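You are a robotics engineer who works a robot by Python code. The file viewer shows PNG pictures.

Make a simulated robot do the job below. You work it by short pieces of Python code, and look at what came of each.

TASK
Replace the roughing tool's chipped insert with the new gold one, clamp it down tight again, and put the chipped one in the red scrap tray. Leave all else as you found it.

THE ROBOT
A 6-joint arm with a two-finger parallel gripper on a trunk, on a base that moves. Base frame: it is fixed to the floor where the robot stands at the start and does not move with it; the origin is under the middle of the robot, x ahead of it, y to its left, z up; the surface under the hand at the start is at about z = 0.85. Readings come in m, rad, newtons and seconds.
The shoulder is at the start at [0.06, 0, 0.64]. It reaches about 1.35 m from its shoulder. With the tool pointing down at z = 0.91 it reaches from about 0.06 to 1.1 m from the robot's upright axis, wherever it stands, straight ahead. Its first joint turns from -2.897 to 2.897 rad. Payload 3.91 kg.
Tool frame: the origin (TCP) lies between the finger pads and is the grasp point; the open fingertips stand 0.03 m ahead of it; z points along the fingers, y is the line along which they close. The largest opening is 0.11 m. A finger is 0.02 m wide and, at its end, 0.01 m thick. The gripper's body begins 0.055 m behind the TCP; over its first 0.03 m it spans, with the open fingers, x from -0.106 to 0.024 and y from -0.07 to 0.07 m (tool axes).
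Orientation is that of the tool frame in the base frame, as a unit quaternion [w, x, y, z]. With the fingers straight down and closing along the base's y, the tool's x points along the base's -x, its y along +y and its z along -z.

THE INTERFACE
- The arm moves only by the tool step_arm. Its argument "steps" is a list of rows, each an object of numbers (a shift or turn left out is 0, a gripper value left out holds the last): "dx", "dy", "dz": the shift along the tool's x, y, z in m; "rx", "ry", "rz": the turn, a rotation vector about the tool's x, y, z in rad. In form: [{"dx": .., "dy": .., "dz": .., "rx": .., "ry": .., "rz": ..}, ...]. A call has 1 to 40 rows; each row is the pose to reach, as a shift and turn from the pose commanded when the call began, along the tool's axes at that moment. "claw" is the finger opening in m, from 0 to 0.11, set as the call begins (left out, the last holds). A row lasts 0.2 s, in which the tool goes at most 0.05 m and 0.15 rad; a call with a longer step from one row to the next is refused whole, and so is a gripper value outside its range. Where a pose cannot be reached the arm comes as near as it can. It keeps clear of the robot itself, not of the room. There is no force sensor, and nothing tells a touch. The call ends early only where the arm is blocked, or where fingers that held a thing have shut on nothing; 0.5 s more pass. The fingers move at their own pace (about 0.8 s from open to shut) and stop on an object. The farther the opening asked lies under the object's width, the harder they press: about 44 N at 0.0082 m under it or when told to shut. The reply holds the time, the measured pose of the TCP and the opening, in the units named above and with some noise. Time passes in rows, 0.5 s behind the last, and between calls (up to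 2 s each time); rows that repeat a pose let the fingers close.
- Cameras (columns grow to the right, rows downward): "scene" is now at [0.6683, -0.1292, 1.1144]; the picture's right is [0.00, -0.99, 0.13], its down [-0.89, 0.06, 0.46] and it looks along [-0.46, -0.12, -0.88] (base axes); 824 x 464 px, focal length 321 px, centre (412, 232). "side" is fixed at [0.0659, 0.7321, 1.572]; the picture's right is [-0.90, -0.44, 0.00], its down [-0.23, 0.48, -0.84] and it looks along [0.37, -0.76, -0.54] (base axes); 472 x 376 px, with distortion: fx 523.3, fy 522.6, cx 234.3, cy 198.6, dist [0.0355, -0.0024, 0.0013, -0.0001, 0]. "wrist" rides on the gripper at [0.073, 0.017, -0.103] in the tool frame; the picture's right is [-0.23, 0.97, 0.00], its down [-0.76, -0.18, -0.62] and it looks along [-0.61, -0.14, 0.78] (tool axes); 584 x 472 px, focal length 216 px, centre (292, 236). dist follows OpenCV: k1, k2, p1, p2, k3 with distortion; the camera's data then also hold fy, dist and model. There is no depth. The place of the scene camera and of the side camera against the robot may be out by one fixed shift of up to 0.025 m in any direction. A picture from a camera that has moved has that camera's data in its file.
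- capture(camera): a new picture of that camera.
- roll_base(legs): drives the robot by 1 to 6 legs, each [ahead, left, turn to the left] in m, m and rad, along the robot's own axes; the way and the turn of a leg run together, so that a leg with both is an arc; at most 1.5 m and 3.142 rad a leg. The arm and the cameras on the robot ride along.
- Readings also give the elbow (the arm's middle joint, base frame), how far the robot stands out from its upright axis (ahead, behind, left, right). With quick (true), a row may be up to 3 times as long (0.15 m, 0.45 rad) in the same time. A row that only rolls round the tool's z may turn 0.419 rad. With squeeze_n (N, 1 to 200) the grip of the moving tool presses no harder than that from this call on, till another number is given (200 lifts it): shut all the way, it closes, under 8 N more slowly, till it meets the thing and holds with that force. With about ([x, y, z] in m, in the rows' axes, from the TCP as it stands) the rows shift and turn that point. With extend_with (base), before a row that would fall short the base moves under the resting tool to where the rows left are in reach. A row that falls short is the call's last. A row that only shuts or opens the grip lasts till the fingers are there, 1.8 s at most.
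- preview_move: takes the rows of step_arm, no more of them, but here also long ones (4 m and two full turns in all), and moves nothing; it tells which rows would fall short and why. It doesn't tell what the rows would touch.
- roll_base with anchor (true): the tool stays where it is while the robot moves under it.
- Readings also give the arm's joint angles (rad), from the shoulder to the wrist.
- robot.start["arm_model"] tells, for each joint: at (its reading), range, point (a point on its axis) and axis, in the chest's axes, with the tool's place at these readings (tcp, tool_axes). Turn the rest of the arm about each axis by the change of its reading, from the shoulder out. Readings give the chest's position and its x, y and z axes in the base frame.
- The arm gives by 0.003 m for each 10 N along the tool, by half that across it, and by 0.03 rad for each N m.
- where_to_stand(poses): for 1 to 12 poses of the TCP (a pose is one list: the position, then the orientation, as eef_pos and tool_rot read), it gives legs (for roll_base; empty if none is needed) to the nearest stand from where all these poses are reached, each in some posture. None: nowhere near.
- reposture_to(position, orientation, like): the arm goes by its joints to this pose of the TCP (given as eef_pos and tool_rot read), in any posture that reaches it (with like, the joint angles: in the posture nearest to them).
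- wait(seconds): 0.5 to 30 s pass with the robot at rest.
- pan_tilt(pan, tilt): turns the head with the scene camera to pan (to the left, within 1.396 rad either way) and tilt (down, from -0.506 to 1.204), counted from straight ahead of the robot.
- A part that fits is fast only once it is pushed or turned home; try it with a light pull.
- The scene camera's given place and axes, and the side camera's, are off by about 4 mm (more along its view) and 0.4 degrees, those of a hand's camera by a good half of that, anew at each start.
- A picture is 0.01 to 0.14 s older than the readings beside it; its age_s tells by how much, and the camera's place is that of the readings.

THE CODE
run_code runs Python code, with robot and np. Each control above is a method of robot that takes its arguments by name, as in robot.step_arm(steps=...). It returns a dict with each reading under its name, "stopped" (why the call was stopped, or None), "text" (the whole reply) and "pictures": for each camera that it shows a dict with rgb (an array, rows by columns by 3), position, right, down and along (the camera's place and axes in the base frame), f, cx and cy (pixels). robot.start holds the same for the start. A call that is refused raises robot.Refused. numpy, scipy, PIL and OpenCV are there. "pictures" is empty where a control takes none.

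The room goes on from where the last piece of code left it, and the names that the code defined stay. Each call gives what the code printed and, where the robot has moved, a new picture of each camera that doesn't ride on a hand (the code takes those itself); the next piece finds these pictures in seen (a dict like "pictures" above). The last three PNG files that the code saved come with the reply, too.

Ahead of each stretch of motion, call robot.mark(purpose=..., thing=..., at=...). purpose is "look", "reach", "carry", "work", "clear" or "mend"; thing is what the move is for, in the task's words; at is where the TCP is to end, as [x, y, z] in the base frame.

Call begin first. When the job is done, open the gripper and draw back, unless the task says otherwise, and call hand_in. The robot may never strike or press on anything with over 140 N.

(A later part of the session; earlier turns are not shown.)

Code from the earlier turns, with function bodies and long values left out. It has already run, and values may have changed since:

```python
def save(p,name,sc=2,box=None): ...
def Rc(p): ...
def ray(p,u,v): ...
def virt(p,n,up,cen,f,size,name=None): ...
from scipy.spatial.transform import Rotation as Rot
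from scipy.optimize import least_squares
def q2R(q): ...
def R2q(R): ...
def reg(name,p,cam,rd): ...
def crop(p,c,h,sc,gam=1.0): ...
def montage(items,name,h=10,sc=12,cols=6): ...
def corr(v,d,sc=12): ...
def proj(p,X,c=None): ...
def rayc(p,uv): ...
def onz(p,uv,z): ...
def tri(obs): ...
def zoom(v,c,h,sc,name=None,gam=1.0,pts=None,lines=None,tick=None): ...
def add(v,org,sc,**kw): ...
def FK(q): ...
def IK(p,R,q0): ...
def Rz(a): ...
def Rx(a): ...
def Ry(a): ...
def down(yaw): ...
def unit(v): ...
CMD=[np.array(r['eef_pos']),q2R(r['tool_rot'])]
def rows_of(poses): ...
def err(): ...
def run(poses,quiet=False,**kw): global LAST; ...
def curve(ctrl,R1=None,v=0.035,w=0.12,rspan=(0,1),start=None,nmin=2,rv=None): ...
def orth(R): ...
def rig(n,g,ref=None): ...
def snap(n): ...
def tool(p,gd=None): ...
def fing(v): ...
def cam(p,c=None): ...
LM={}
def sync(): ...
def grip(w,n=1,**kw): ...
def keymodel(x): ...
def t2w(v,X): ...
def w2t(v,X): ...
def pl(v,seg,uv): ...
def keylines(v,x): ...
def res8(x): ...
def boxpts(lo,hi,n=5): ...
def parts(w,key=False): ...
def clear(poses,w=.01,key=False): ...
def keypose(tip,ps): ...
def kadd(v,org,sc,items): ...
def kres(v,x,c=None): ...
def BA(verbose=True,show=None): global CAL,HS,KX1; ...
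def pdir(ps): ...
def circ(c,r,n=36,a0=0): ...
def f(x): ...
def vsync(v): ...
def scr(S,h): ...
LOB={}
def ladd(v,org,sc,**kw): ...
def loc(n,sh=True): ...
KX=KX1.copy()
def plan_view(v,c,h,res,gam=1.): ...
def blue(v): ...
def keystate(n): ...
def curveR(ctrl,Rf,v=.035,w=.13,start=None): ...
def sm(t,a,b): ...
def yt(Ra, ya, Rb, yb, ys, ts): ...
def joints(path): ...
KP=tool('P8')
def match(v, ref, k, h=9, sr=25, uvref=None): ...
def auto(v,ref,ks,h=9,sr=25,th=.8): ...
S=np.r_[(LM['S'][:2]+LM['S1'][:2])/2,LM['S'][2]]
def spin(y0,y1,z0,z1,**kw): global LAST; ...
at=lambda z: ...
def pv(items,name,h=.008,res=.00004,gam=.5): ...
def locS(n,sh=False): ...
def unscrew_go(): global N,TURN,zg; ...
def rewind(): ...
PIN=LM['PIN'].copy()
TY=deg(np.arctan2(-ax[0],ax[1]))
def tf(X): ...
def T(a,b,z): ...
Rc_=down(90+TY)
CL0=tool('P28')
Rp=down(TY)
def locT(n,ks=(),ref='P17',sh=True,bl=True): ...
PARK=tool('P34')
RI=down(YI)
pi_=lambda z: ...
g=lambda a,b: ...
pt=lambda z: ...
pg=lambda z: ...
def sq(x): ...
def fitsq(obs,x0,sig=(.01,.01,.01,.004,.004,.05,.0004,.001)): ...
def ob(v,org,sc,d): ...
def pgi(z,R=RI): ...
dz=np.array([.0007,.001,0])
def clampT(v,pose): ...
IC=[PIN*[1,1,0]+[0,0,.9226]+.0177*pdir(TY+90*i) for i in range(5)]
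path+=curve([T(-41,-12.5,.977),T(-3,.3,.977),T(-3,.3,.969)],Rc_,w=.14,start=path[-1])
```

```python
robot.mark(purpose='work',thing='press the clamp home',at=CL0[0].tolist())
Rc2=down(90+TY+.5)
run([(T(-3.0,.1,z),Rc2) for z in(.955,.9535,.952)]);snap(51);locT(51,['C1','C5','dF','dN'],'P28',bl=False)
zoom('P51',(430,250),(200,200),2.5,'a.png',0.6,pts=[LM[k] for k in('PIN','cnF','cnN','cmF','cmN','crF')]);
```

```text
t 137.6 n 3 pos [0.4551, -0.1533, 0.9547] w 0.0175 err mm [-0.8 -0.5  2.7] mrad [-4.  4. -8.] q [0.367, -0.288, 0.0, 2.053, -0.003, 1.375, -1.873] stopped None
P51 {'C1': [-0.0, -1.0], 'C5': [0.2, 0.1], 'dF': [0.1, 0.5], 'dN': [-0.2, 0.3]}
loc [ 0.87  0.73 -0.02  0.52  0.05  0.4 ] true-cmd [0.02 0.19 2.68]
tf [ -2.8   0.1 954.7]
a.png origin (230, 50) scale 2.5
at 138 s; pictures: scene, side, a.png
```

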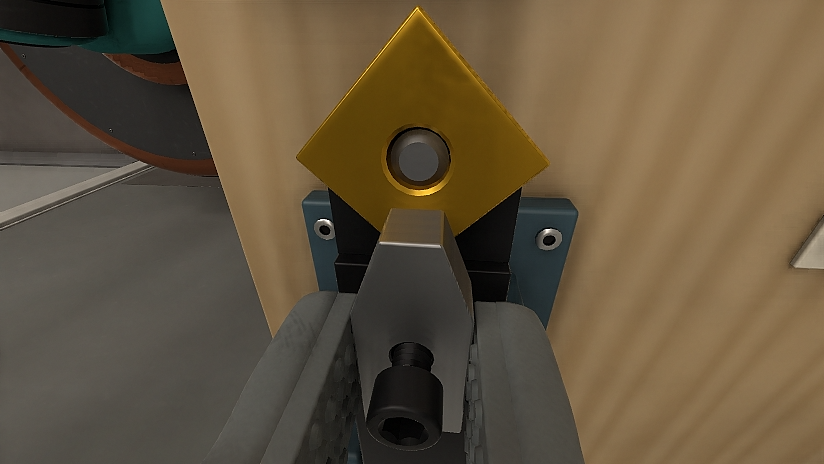

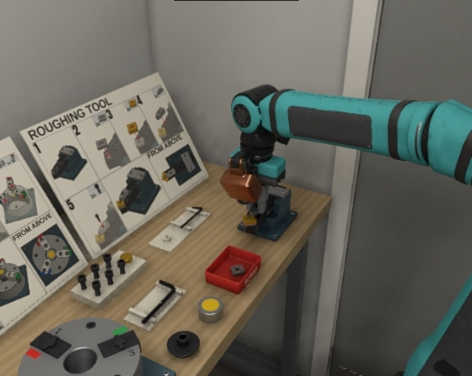

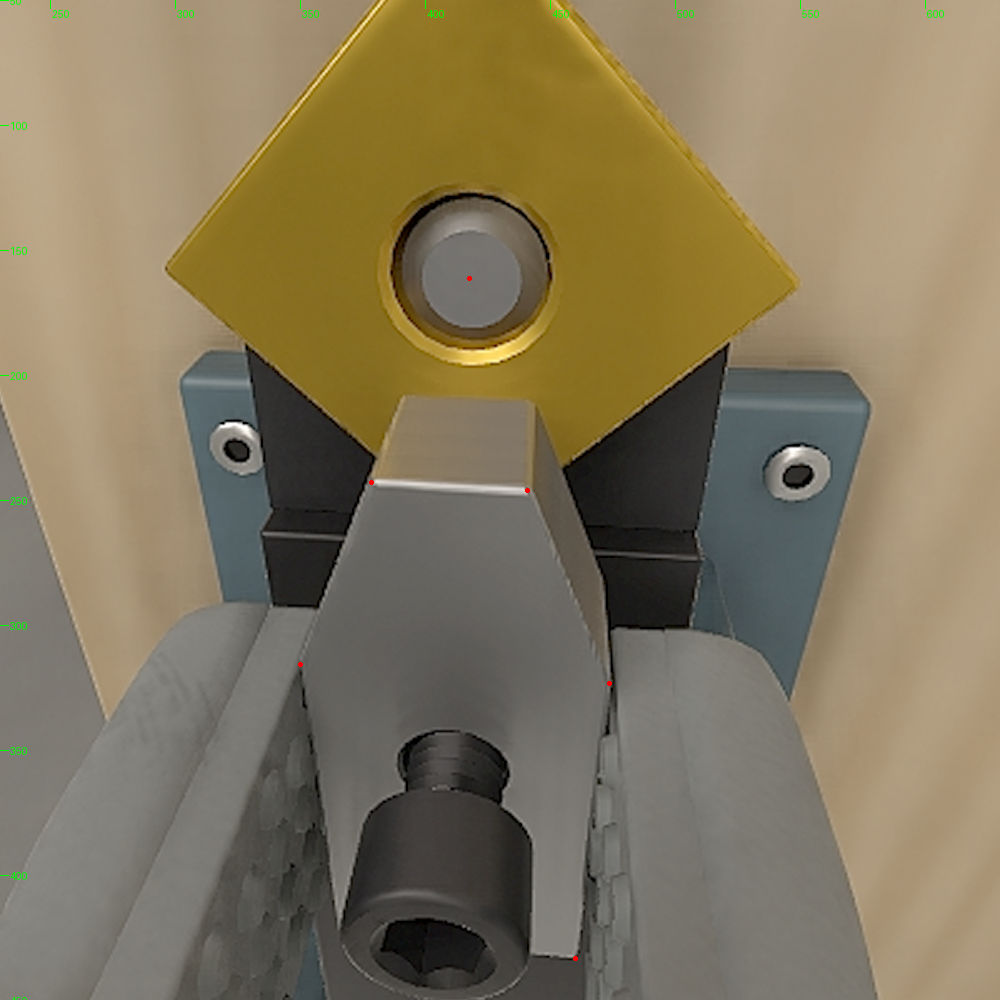

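```python
robot.mark(purpose='reach',thing='clamp screw',at=at(.9682).tolist())
run([(T(-3.0,.1,.9546),Rc2)]);grip(0.024)
zg=.9683
path=[(T(-3,.1,.958),Rc2),(T(-2,.1,.966),Rc2)];path+=curve([at(zg)],down(146),w=.14,start=path[-1])
run(path);grip(0.0,squeeze_n=35);snap(52)
for n in(19,24):
    LOB['P%d'%n]['PIN']=tuple(proj('P%d'%n,PIN));LOB['P%d'%n]['dN']=tuple(proj('P%d'%n,LM['dN']));LOB['P%d'%n]['C3']=tuple(proj('P%d'%n,LM['C3']))
def locS(n,sh=False):
    auto('P%d'%n,'P24',['C3','C4','C5','C6','dN'],10,25);loc(n,sh);return (tool('P%d'%n)[0]-CMD[0])*1000
locS(52,True)
robot.mark(purpose='work',thing='screw the clamp screw in',at=at(.963).tolist())
spin(146,-184,zg,zg-.0019);zg-=.00092;TIN=330
grip(0.017);spin(-184,146,zg-.00098,zg);grip(0.0);snap(53);locS(53,True);N=53
pv([('P24',at(.9427)),('P52',at(.9433)),('P53',at(zg-.025))],'a.png')
zoom('P53',(500,260),(250,150),3,'b.png',0.6,pts=[LM[k] for k in('PIN','cnF','cnN','cmN','crN')]);
```

```text
t 138.1 n 1 pos [0.4552, -0.1534, 0.9547] w 0.0175 err mm [-0.7 -0.6  0.1] mrad [ 0.  3. -5.] q [0.368, -0.286, 0.0, 2.053, -0.002, 1.379, -1.876] stopped None
t 138.6 n 1 pos [0.4552, -0.1535, 0.9546] w 0.0247 err mm [-0.7 -0.7  0. ] mrad [ 0.  6. -7.] q [0.37, -0.286, 0.0, 2.053, -0.002, 1.379, -1.876] stopped None
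t 141.4 n 11 pos [0.4565, -0.1509, 0.9684] w 0.0247 err mm [ 0.4 -1.1  0.1] mrad [ 1.  4. -3.] q [0.363, -0.291, 0.0, 2.03, 0.0, 1.405, -2.909] stopped None
t 142.5 n 1 pos [0.4564, -0.1506, 0.9684] w 0.0085 err mm [ 0.3 -0.8  0.1] mrad [ 4.  1. -1.] q [0.365, -0.291, 0.0, 2.032, 0.002, 1.403, -2.911] stopped None
P52 {'C3': [-0.0, 0.0], 'C4': [0.0, -0.7], 'C5': [0.2, 0.1], 'C6': [-0.4, 0.2], 'dN': [0.4, 0.4]}
loc [-0.33  1.21 -0.47 -0.26 -0.07 -0.97] true-cmd [ 0.02  0.37 -0.37]
t 146.3 pos [0.4541, -0.1498, 0.9675] w 0.0085 err [-2.  -0.   1.1] [ -2.   2. -10.] q6 2.857 None
t 146.8 n 1 pos [0.4552, -0.1496, 0.9663] w 0.0169 err mm [-0.9  0.2 -0.1] mrad [ -2.   4. -10.] q [0.363, -0.291, 0.0, 2.035, -0.002, 1.4, 2.859] stopped None
t 150.6 pos [0.4547, -0.1503, 0.9675] w 0.0169 err [-1.4 -0.5  0.1] [ 1. -2. -5.] q6 -2.908 None
t 151.6 n 1 pos [0.4547, -0.1503, 0.9675] w 0.0089 err mm [-1.4 -0.5  0.1] mrad [ 2. -1. -5.] q [0.365, -0.293, 0.0, 2.035, 0.003, 1.396, -2.909] stopped None
weak P53 dN 0.63
P53 {'C3': [-0.0, 0.3], 'C4': [0.7, -0.3], 'C5': [0.1, -0.0], 'C6': [-0.9, 0.0]}
loc [ 1.21  0.78 -1.27 -0.48  0.28 -0.14] true-cmd [-0.14  0.24 -1.15]
b.png origin (250, 110) scale 3
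at 152 s; pictures: scene, side, a.png, b.png
```

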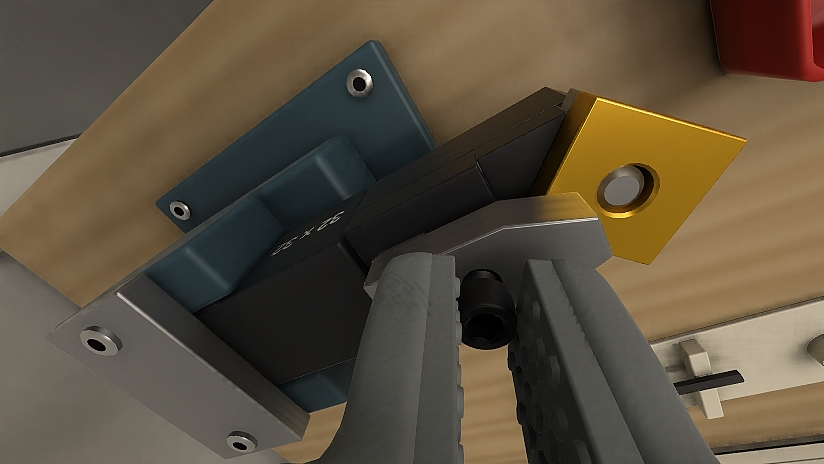

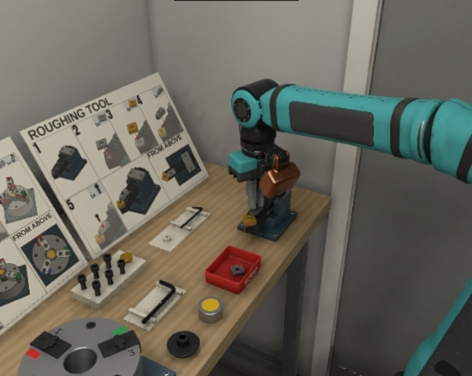

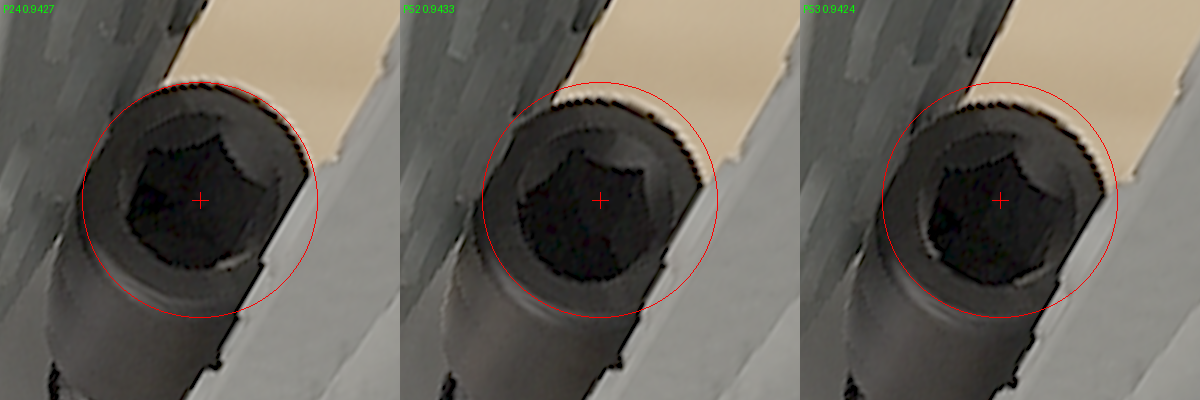

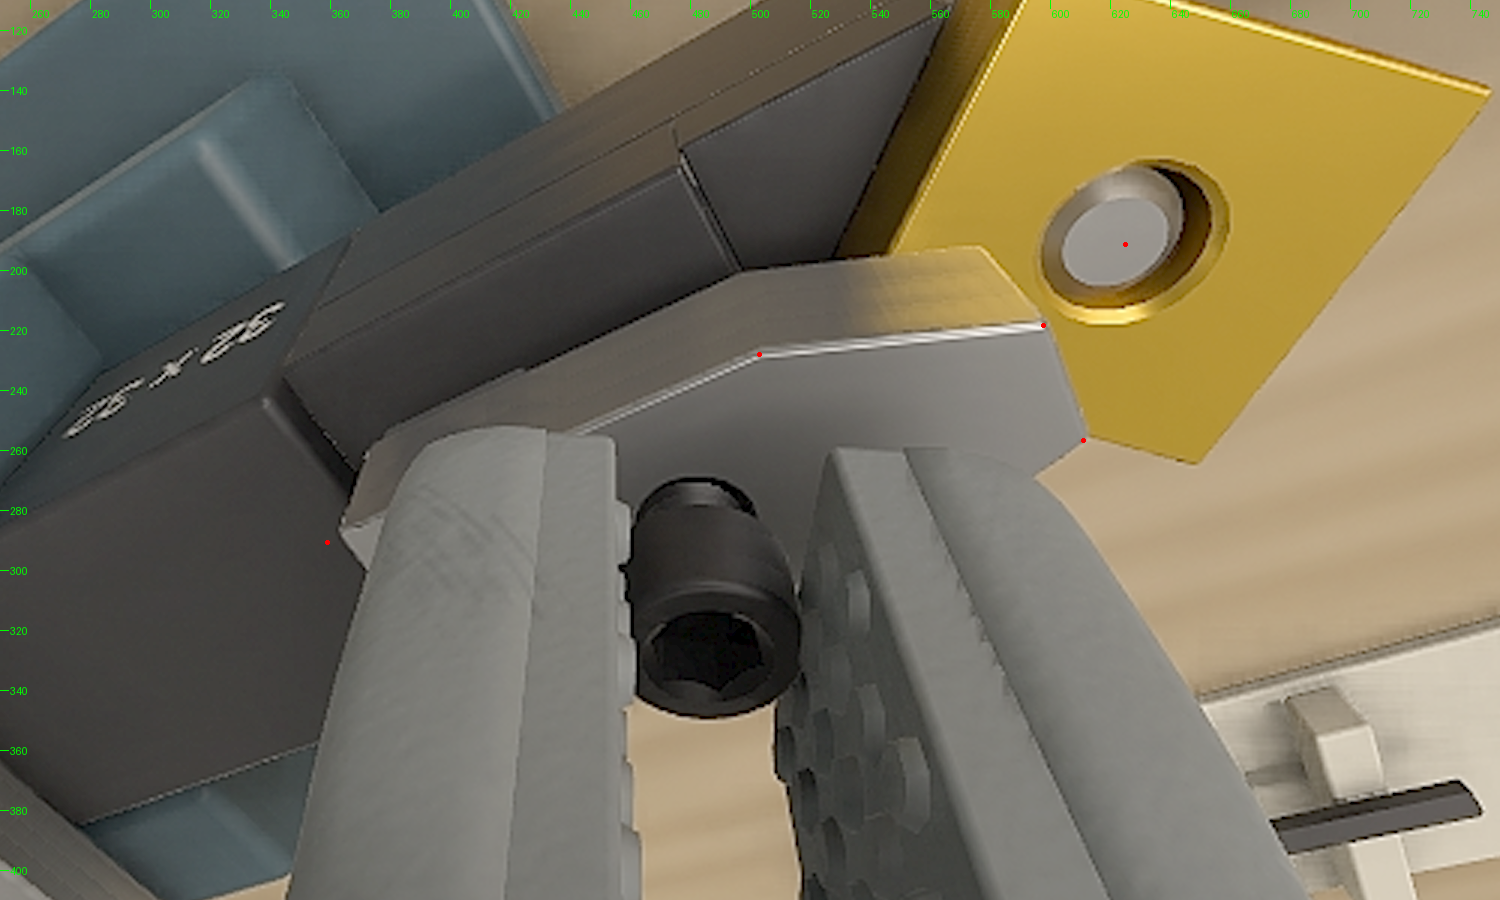

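```python
items=[]
for i in range(4):
    spin(146,-184,zg,zg-.00092);zg-=.00092;TIN+=330
    if i<3:
        grip(0.017);spin(-184,146,zg,zg);grip(0.0);N+=1;snap(N);locS(N);items.append(('P%d'%N,at(zg-.0256)))
N+=1;snap(N);auto('P%d'%N,'P18',['C5','C6'],10,25);auto('P%d'%N,'P17',['C3','dN'],10,25);loc(N)
pv(items[1:]+[('P%d'%N,at(.938)),('P18',at(.938))],'a.png')
zoom('P%d'%N,(480,300),(200,130),3,'b.png',0.6);print(N,zg)
```

```text
t 155.5 pos [0.4561, -0.1489, 0.9665] w 0.0086 err [0.  0.9 0. ] [-0. -4. -2.] q6 2.848 None
t 156.0 n 1 pos [0.456, -0.1492, 0.9665] w 0.017 err mm [-0.1  0.6  0. ] mrad [-0. -2. -2.] q [0.365, -0.293, 0.0, 2.037, 0.0, 1.395, 2.848] stopped None
t 159.9 pos [0.4561, -0.1489, 0.9669] w 0.017 err [0.  0.9 0.4] [-1.  2. -5.] q6 -2.908 None
t 161.2 n 1 pos [0.4561, -0.1488, 0.9668] w 0.0086 err mm [0.  1.  0.3] mrad [-1.  2. -3.] q [0.365, -0.291, 0.0, 2.035, 0.002, 1.4, -2.909] stopped None
loc [-0.22 -0.55 -1.06 -0.35  0.64 -0.74] true-cmd [-0.17  0.4  -0.72]
t 165.0 pos [0.4547, -0.1498, 0.9663] w 0.0086 err [-1.4 -0.   0.8] [-0. -4. -4.] q6 2.85 None
t 165.6 n 1 pos [0.4547, -0.1501, 0.9663] w 0.0165 err mm [-1.4 -0.3  0.8] mrad [-0. -4. -4.] q [0.365, -0.293, 0.0, 2.039, 0.003, 1.393, 2.852] stopped None
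t 169.4 pos [0.4547, -0.1497, 0.966] w 0.0165 err [-1.4  0.1  0.5] [-1. -2.  3.] q6 -2.911 None
t 170.6 n 1 pos [0.4548, -0.1495, 0.966] w 0.0088 err mm [-1.3  0.3  0.5] mrad [-2.  1. -3.] q [0.361, -0.291, 0.0, 2.037, -0.002, 1.396, -2.908] stopped None
loc [ 1.1   0.34 -1.42 -0.38  0.24 -0.75] true-cmd [-0.15  0.6  -0.96]
t 174.4 pos [0.4546, -0.1489, 0.9637] w 0.0087 err [-1.5  0.9 -0.9] [-2. -4. -8.] q6 2.854 None
t 175.0 n 1 pos [0.4545, -0.1492, 0.9637] w 0.0165 err mm [-1.6  0.6 -0.9] mrad [-0. -2. -8.] q [0.365, -0.293, 0.0, 2.04, 0.0, 1.391, 2.854] stopped None
t 178.8 pos [0.4544, -0.1502, 0.965] w 0.0165 err [-1.7 -0.4  0.4] [-2.  1. -8.] q6 -2.909 None
t 179.9 n 1 pos [0.4561, -0.1492, 0.9654] w 0.0085 err mm [0.  0.6 0.8] mrad [ 4.  1. -3.] q [0.365, -0.291, 0.0, 2.039, 0.002, 1.395, -2.909] stopped None
loc [-0.16 -0.08 -1.39 -0.46  0.21 -0.62] true-cmd [-0.11  0.48 -0.61]
t 183.7 pos [0.4555, -0.1486, 0.9647] w 0.0085 err [-0.6  1.2  1. ] [ 0.  0. -4.] q6 2.852 None
weak P57 dN 0.56
P57 {'C5': [-0.1, -0.3], 'C6': [-0.1, 0.1], 'C3': [0.2, 0.1]}
loc [ 0.28 -0.92 -1.36 -0.22  0.29  0.81] true-cmd [-0.27  0.24 -0.36]
b.png origin (280, 170) scale 3
57 0.9636999999999999
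at 184 s; pictures: scene, side, a.png, b.png
```

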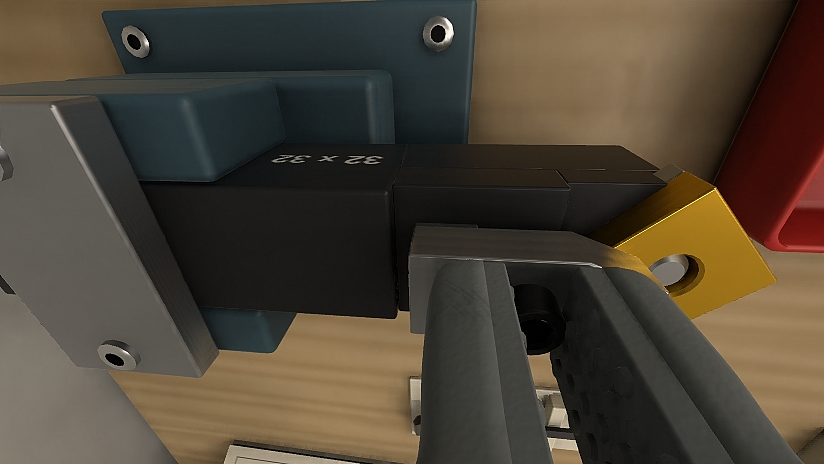

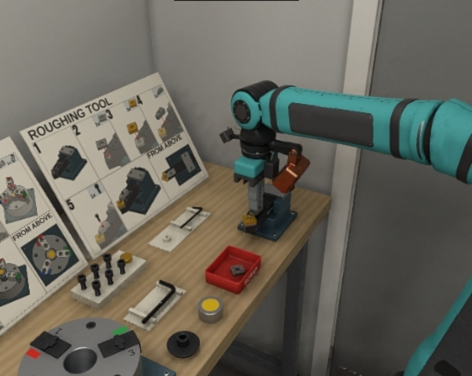

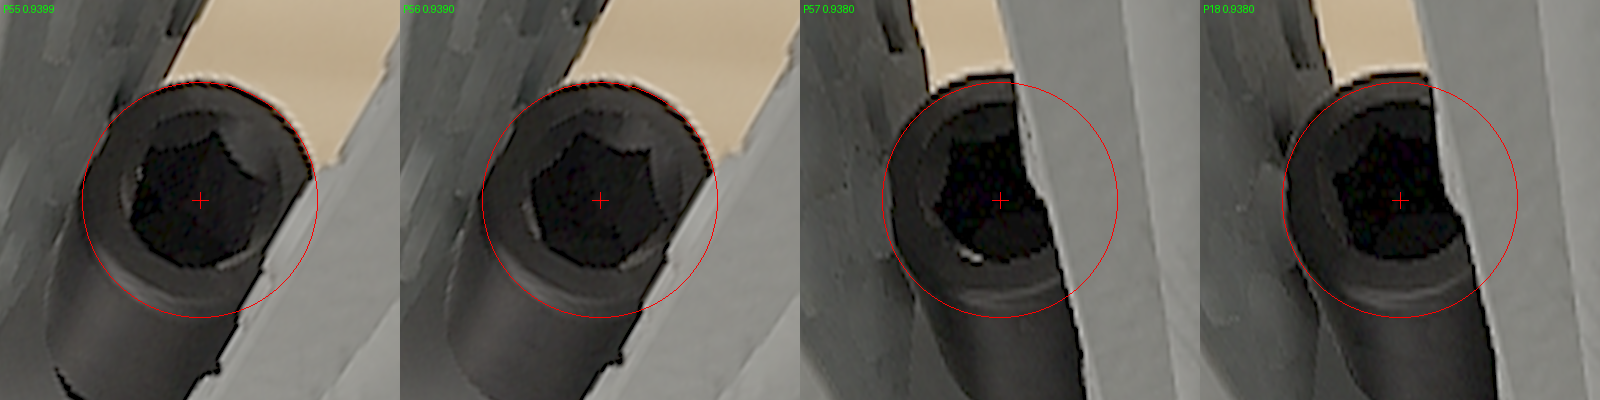

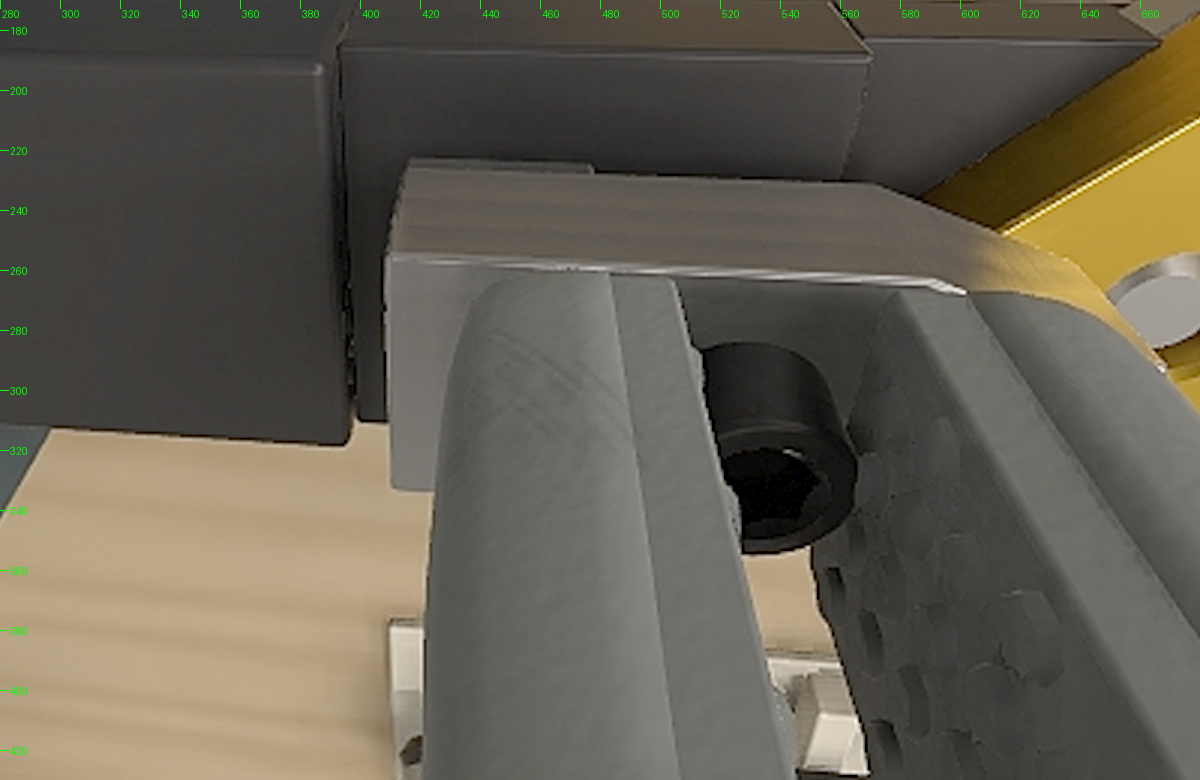

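```python
grip(0.017);spin(-184,-44,zg,zg);grip(0.0);snap(58);spin(-44,-184,zg,zg-.0002);snap(59)
auto('P59','P18',['C5','C6'],10,25);auto('P59','P17',['C3'],10,25);loc(59)
auto('P58','P32',['C1','C2'],10,25);auto('P58','P27',['dF'],10,25);loc(58)
robot.mark(purpose='clear',thing='clamp screw',at=at(.977).tolist())
grip(0.02);snap(60);auto('P60','P18',['C5','C6'],10,25);auto('P60','P17',['C3'],10,25);loc(60)
pv([('P57',at(.938)),('P58',at(.938)),('P59',at(.938)),('P60',at(.938))],'a.png',gam=.4)
zoom('P60',(480,300),(200,130),3,'b.png',0.5);
```

```text
t 184.2 n 1 pos [0.4555, -0.1489, 0.9647] w 0.0166 err mm [-0.6  0.9  1. ] mrad [ 0.  2. -4.] q [0.363, -0.291, 0.0, 2.04, 0.0, 1.393, 2.852] stopped None
t 186.2 pos [0.4555, -0.1489, 0.9645] w 0.0166 err [-0.6  0.9  0.8] [ 1.  4. -3.] q6 0.408 None
t 186.9 n 1 pos [0.4558, -0.1485, 0.9645] w 0.0089 err mm [-0.3  1.3  0.8] mrad [ 3.  7. -3.] q [0.365, -0.29, 0.0, 2.039, 0.002, 1.398, 0.407] stopped None
t 188.9 pos [0.4556, -0.1499, 0.9632] w 0.0089 err [-0.5 -0.1 -0.3] [-0. -2. -2.] q6 2.848 None
P59 {'C5': [-0.0, -0.2], 'C6': [-0.3, 0.2], 'C3': [0.4, 0.0]}
loc [ 0.81  0.27 -0.51 -0.52  0.71  0.99] true-cmd [ 0.36  0.12 -0.81]
weak P58 dF 0.76
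P58 {'C1': [0.0, -0.0]}
loc [ 0.47 -1.19 -0.2  -0.05 -0.02 -0.01] true-cmd [0.22 0.06 0.6 ]
t 189.4 n 1 pos [0.4555, -0.1501, 0.9632] w 0.0199 err mm [-0.6 -0.3 -0.3] mrad [-0. -2. -2.] q [0.365, -0.291, 0.0, 2.04, 0.002, 1.389, 2.848] stopped None
P60 {'C5': [-0.0, -0.2], 'C6': [-0.3, 0.1], 'C3': [0.4, 0.0]}
loc [ 0.79  0.27 -0.53 -0.54  0.74  0.78] true-cmd [ 0.24 -0.08 -0.83]
b.png origin (280, 170) scale 3
at 189 s; pictures: scene, side, a.png, b.png
```

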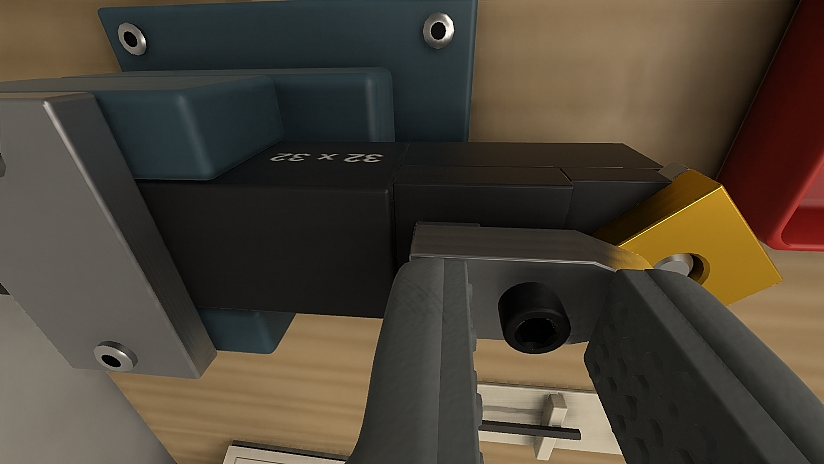

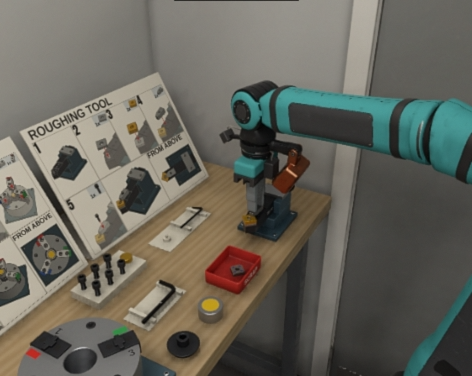

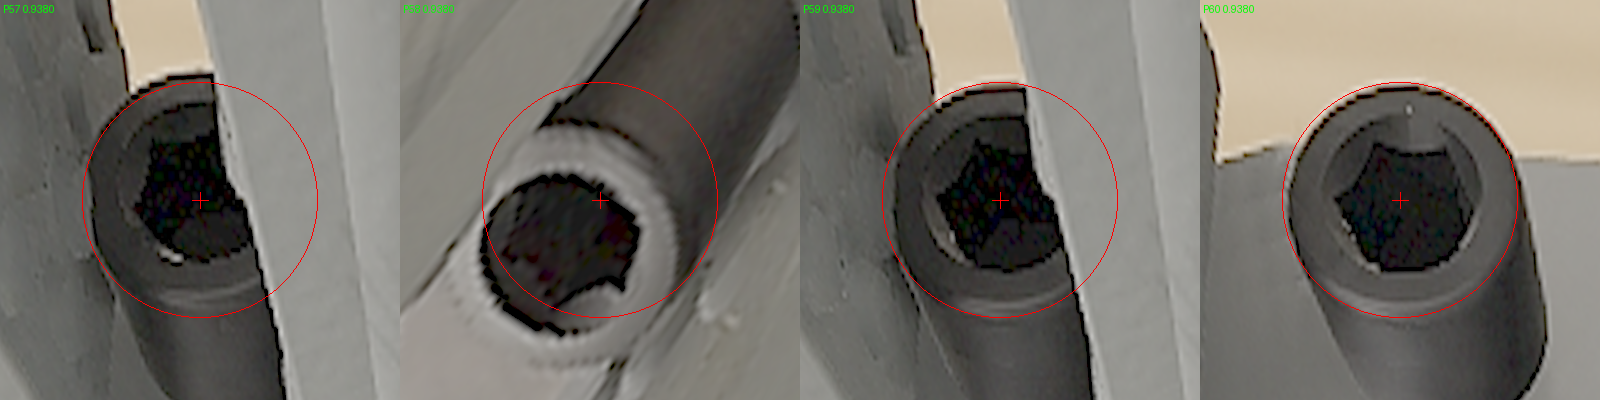

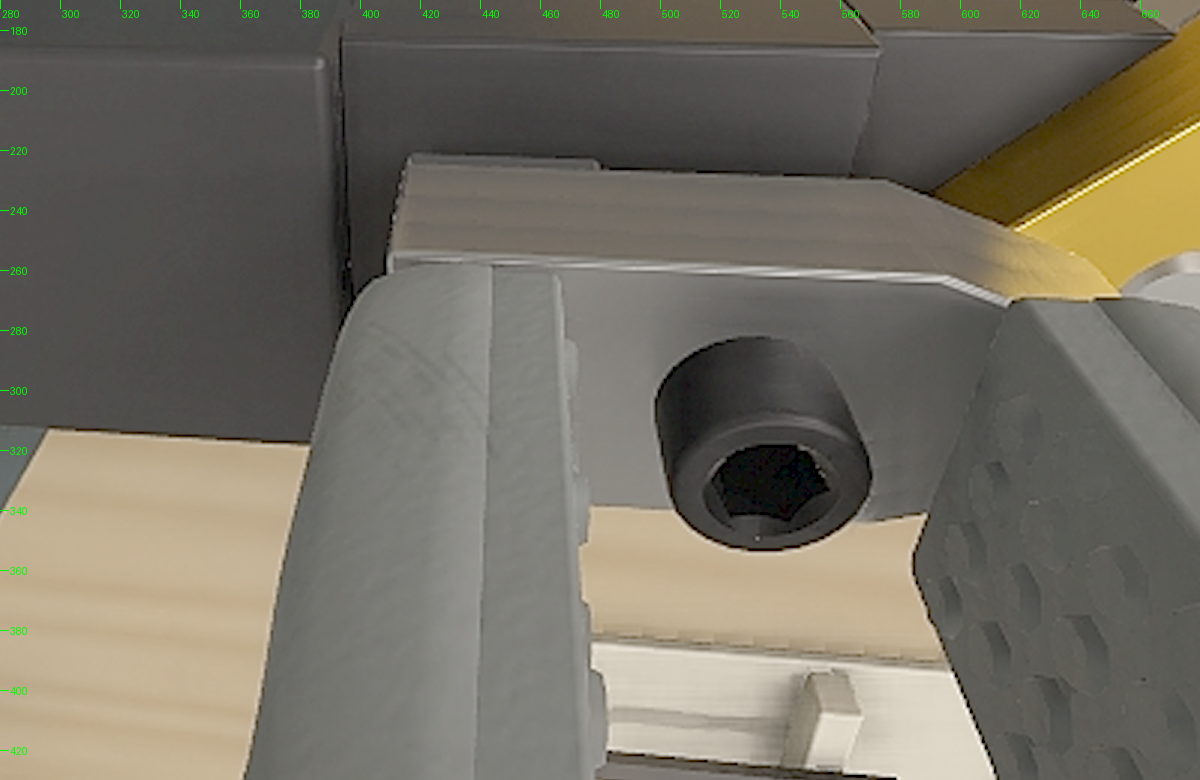

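```python
pv([('P56',at(.939)),('P57',at(.938)),('P60',at(.9376))],'a.png',h=.0055,res=.00002,gam=.4)
pv([('P17',at(.938)),('P18',at(.938)),('P9',at(.9375))],'b.png',h=.0055,res=.00002,gam=.4)
```

```text
at 189 s; pictures: a.png, b.png
```

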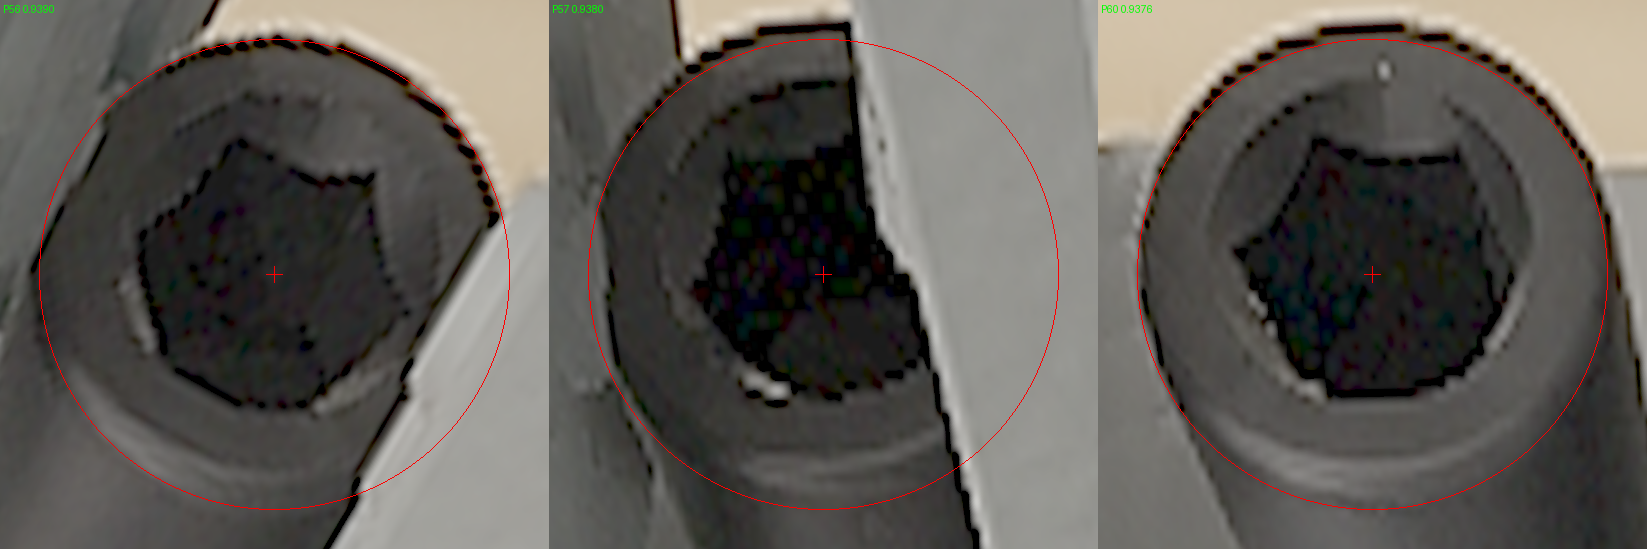

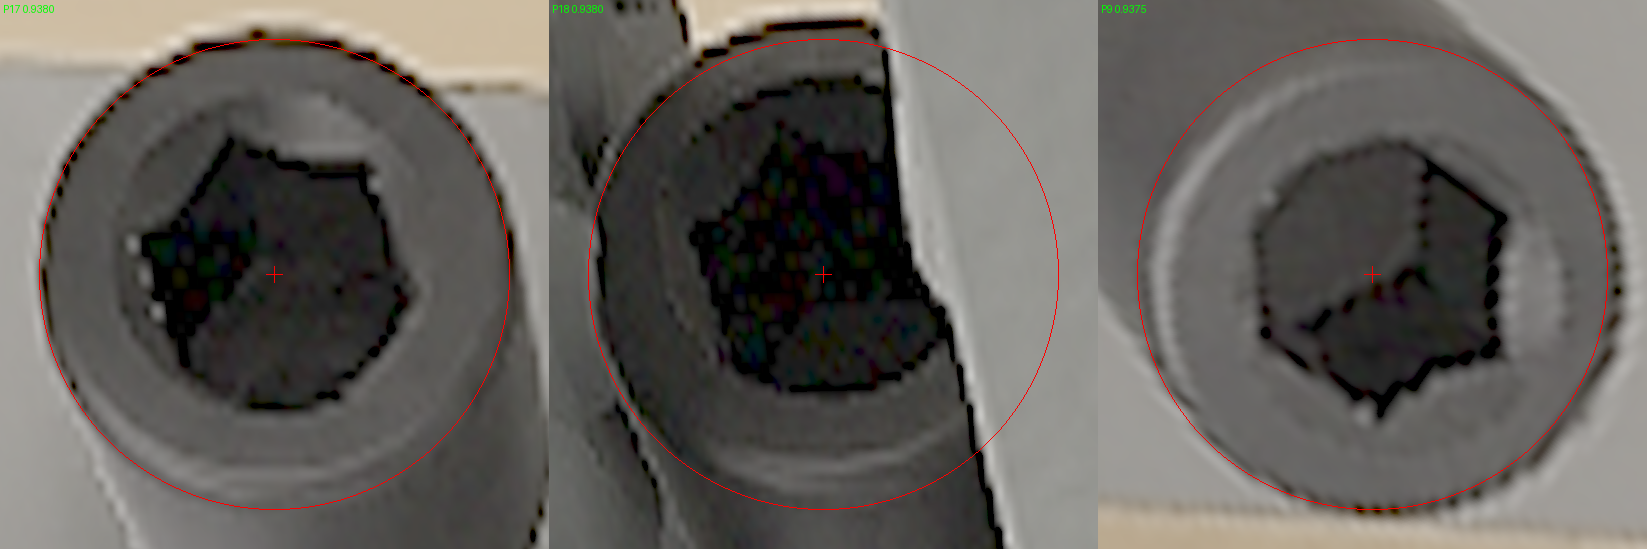

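```python
robot.mark(purpose='reach',thing='hex key of the roughing tool',at=KP[0].tolist())
pa=KP[0]-.02*KP[1][:,2]
path=curveR([at(1.),at(1.005)+[.05,0,0],pa-.06*KP[1][:,2],pa],yt(CMD[1],-184,KP[1],-94,(.1,.85),(.3,.85)))
print(len(path),clear(path[2:-2],.02));run(path,claw=.016);snap(61)
auto('P61','P15',['FR','r2FR','r2FL'],12,35);auto('W61','W15',['r1NL','r1NR','r1FL','r1FR'],6,8);loc(61)
auto('P16','P15',['FR','r2FR','r2FL'],12,35);auto('W16','W15',['r1NL','r1NR','r1FL','r1FR'],6,8);loc(16)
def keyin(v,x,v0):
    # key pose x (tool frame of view v0) expressed in the tool frame of view v
    p0,Ra=tool(v0);p1,Rb=tool(v);return np.r_[Rb.T@(p0+Ra@x[:3]-p1),Rot.from_matrix(Rb.T@Ra@Rot.from_rotvec(x[3:6]).as_matrix()).as_rotvec(),x[6]]
xk=keyin('P61',KX,'P8');L=keylines('P61',xk)
zoom('P61',(540,232),(240,232),2,'a.png',0.6,lines=L[-2:-1]+L[:1]+L[5:6]+L[8:9]);
```

```text
16 {}
t 193.1 n 16 pos [0.602, -0.1359, 0.9092] w 0.0159 err mm [-1.  -1.1  0.6] mrad [ 6.  1. -4.] q [0.262, -0.117, 0.0, 1.998, 0.049, 1.049, 1.368] stopped None
P61 {'FR': [0.3, 0.7], 'r2FR': [-0.4, -0.5], 'r2FL': [0.0, 0.9]}
W61 {'r1NL': [0.4, -0.0], 'r1NR': [1.0, 0.0], 'r1FL': [-0.4, 0.2], 'r1FR': [-0.3, 0.2]}
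loc [-1.58  0.44 -0.15 -0.06  0.15  0.12] true-cmd [-2.57 -0.7   0.41]
P16 {'FR': [0.1, 0.9], 'r2FR': [-0.4, -0.7], 'r2FL': [-0.3, 0.7]}
W16 {'r1NL': [0.2, 0.7], 'r1NR': [0.3, -0.6], 'r1FL': [-0.3, 0.1], 'r1FR': [-0.5, 0.3]}
loc [-0.53 -0.48  1.23 -0.14  0.09  0.4 ] true-cmd [-0.78 -0.16 -0.07]
a.png origin (300, 0) scale 2
at 193 s; pictures: scene, side, a.png
```

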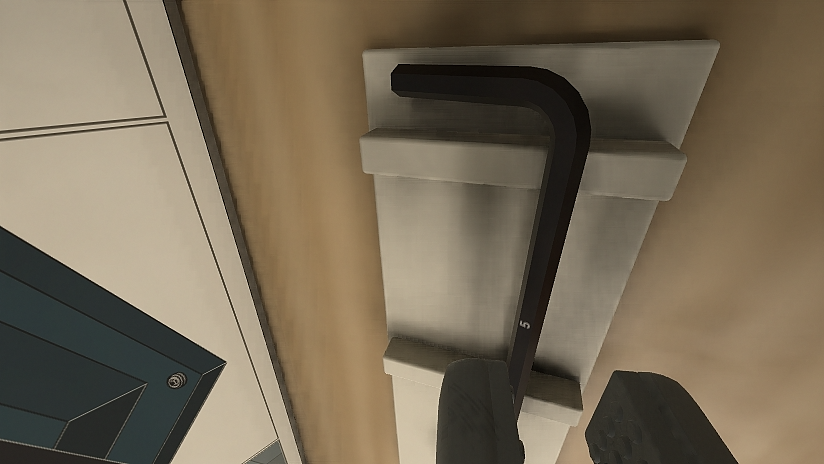

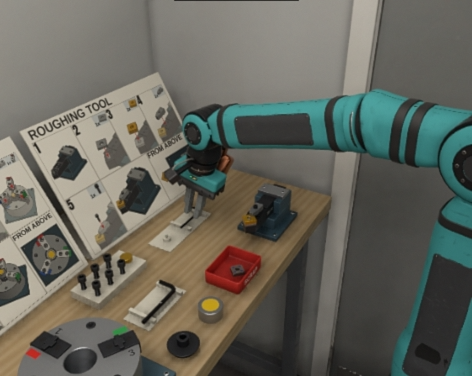

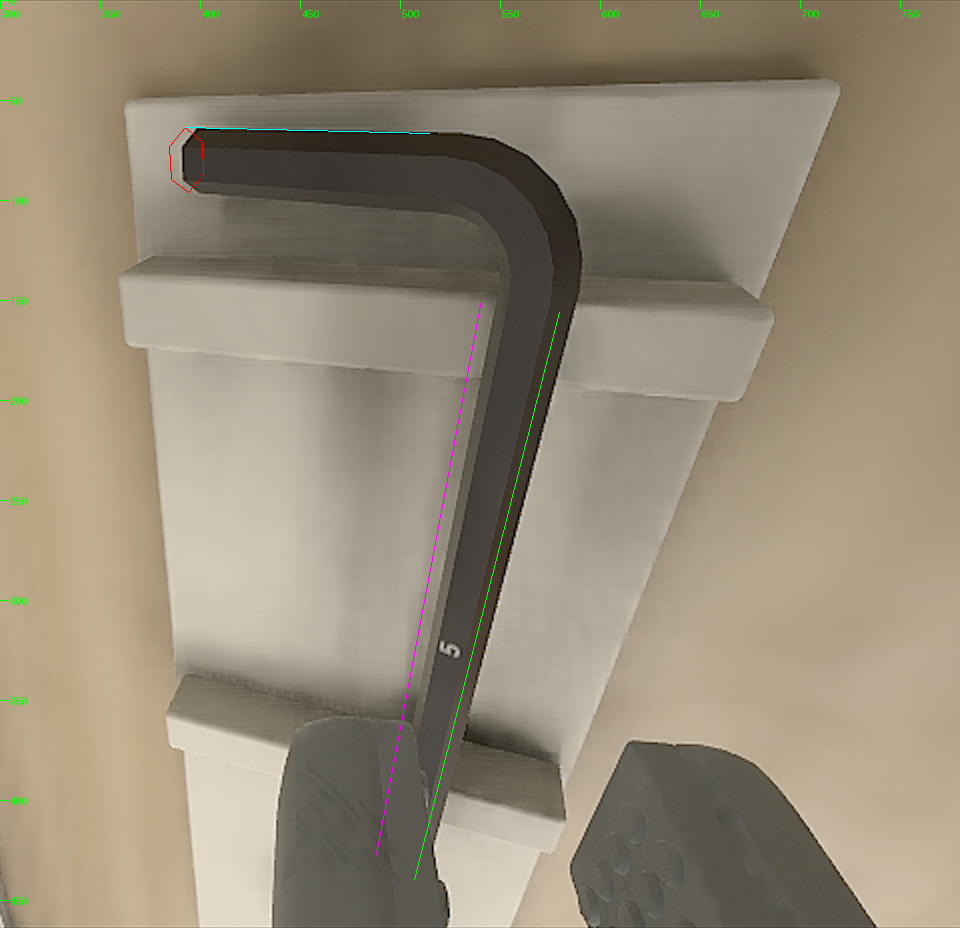

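```python
vsync('P61');pk2=KP[0]+[-.0016,0,-.0005]
run(curve([pk2],KP[1],v=.01),claw=.013);grip(0.0,squeeze_n=200);snap(62)
auto('P62','P16',['FR','r2FR','r2FL'],12,35);auto('W62','W16',['r1NL','r1NR','r1FL','r1FR'],6,8);loc(62)
L=keylines('P62',KX)
zoom('P62',(540,230),(190,180),3,'a.png',0.6,lines=L[-2:-1]+L[:1]+L[5:6]+L[8:9])
zoom('W62',(305,195),(50,60),8,'b.png',0.7);
```

```text
vsync [-2.6 -0.7  0.4] [ 7. -0. -3.]
t 194.4 n 4 pos [0.6073, -0.1362, 0.8875] w 0.0131 err mm [ 1.7 -1.1 -1.1] mrad [-4.  3. -5.] q [0.257, -0.098, 0.0, 2.018, 0.04, 1.007, 1.375] stopped None
t 195.1 n 1 pos [0.6072, -0.1358, 0.8878] w 0.004 err mm [ 1.6 -0.7 -0.8] mrad [-1.  6. -5.] q [0.255, -0.098, 0.0, 2.018, 0.04, 1.009, 1.375] stopped None
P62 {'FR': [0.3, 0.6], 'r2FR': [-0.1, -0.6], 'r2FL': [-0.2, 0.8]}
W62 {'r1NL': [0.1, 1.1], 'r1NR': [0.7, -0.4], 'r1FL': [-0.2, -0.0], 'r1FR': [-0.1, 0.1]}
loc [-0.33 -0.24  0.77  0.02  0.07  0.12] true-cmd [ 1.22 -0.93 -0.03]
a.png origin (350, 50) scale 3
b.png origin (255, 135) scale 8
at 195 s; pictures: scene, side, a.png, b.png
```

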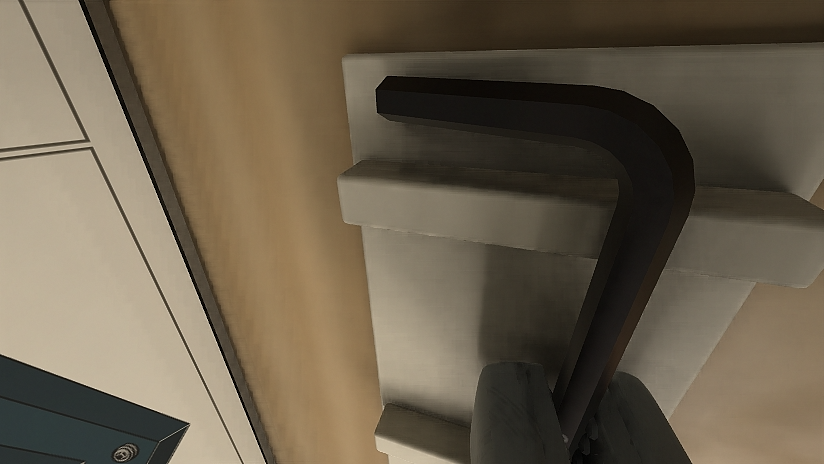

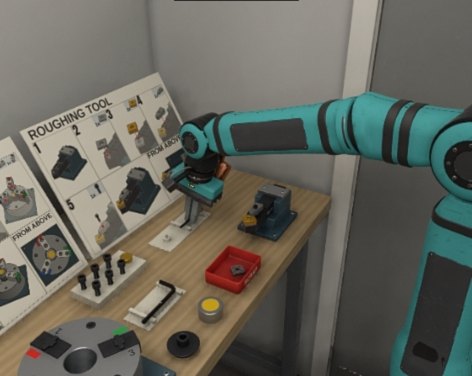

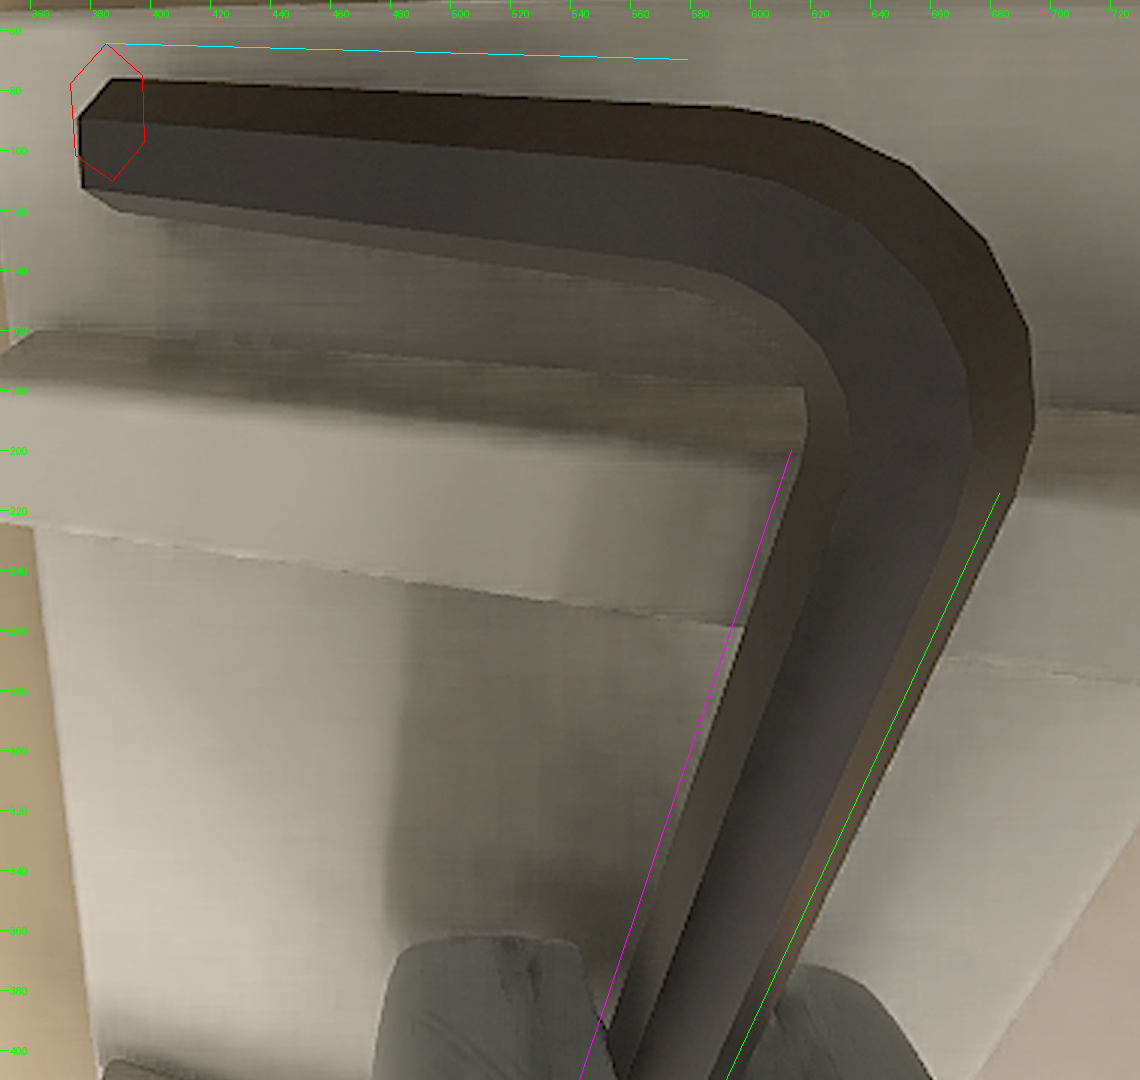

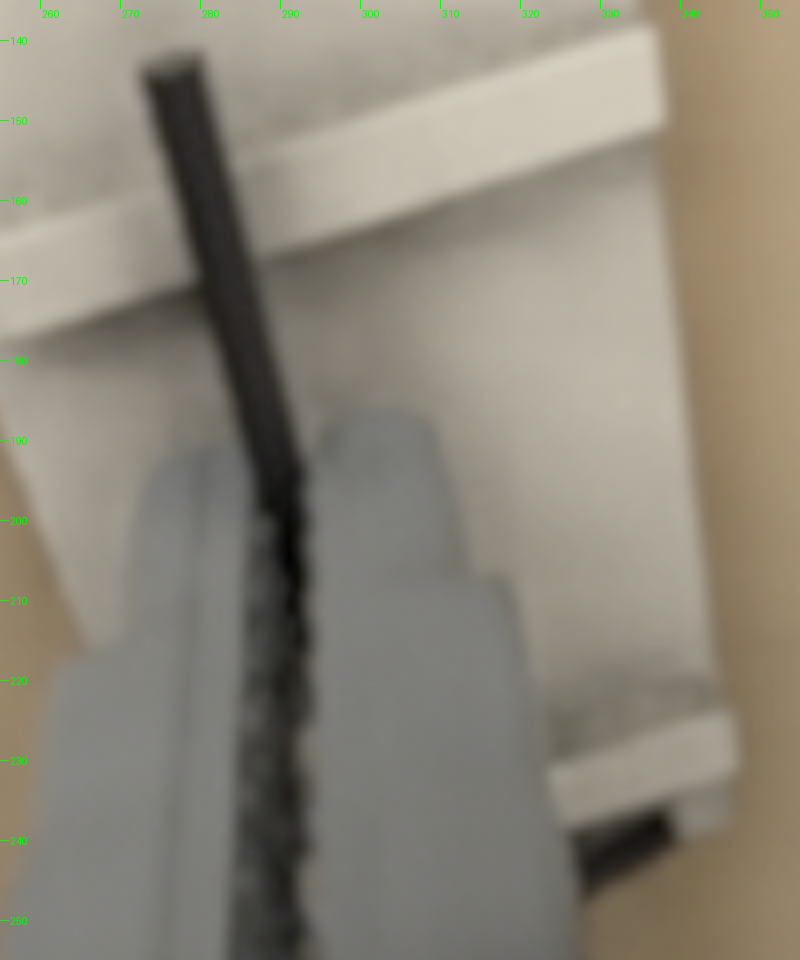

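```python
kadd('P62',(350,50),3,[('v',0,(112,78)),('v',1,(78,117)),('v',2,(82,188)),('v',3,(120,212)),('S',0,(720,105)),('S',1,(700,166)),('S',2,(670,262)),('S',3,(670,289)),('L',3,(795,475)),('L',3,(610,1025)),('L',0,(1015,500)),('L',0,(801,964))])
kadd('W62',(255,135),8,[('end',0,(172,66)),('Lc',0,(268,430)),('tip',0,(675,828))])
def kfit(vs,x0,sig=(.003,.0005,.003,.02,.02,.01,.00005)):
    so=least_squares(lambda x:np.concatenate([kres(v,x)/.5 for v in vs]+[(x-x0)/sig]),x0,x_scale=1e-3,loss='soft_l1');print('key',(so.x*1000).round(2),'tip',(keymodel(so.x)['tip']*1000).round(2),[np.abs(kres(v,so.x)).max().round(1) for v in vs]);return so.x
KX=kfit(['P62','W62'],KX);KX62=KX.copy();KP2=tool('P62')
vsync('P62')
S[2]=.9376;PS=115
p1,R1=keypose(S+[0,0,.007],PS)
path=curveR([CMD[0]+[0,0,.10],p1+[.05,.01,.045],p1+[0,0,.02],p1],yt(CMD[1],-94,R1,25,(.08,.85),(.08,.85)))
print(len(path),clear(path[3:-2],.005,True));joints(path)
robot.mark(purpose='carry',thing='hex key to the clamp screw',at=keypose(S-[0,0,.003],PS)[0].tolist())
run(path);snap(63)
L=keylines('P63',KX)
zoom('P63',(300,140),(260,130),3,'a.png',0.5,lines=L[-2:-1]+L[:1]+L[5:6],pts=[LM[k] for k in('S','cnF','cnN','cmF','cmN','crF','crN','C3','C4','C5','dN')])
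zoom('W63',(345,225),(55,40),10,'b.png',0.6,pts=[LM[k] for k in('S','cnF','cnN','crN')]);
```

```text
key [-48.89   0.1   22.66  10.49   5.45  -1.09  32.82] tip [-48.77  28.35  39.37] [np.float64(0.8), np.float64(0.8)]
vsync [ 1.2 -0.9 -0. ] [-2.  1. -3.]
22 {}
q min [-0.04 -0.56 -0.    1.84 -1.08  1.04 -0.04] max [ 0.27 -0.1   0.    2.35  0.04  1.63  1.38] step [0.03 0.05 0.   0.07 0.08 0.11 0.11] end [-0.03 -0.56 -0.    2.35 -1.08  1.11 -0.01]
t 199.9 n 22 pos [0.4015, -0.1524, 0.9894] w 0.004 err mm [-2.   0.6  0.5] mrad [-6.  2.  6.] q [-0.026, -0.565, 0.0, 2.353, -1.082, 1.103, -0.019] stopped None
a.png origin (40, 10) scale 3
b.png origin (290, 185) scale 10
at 200 s; pictures: scene, side, a.png, b.png
```

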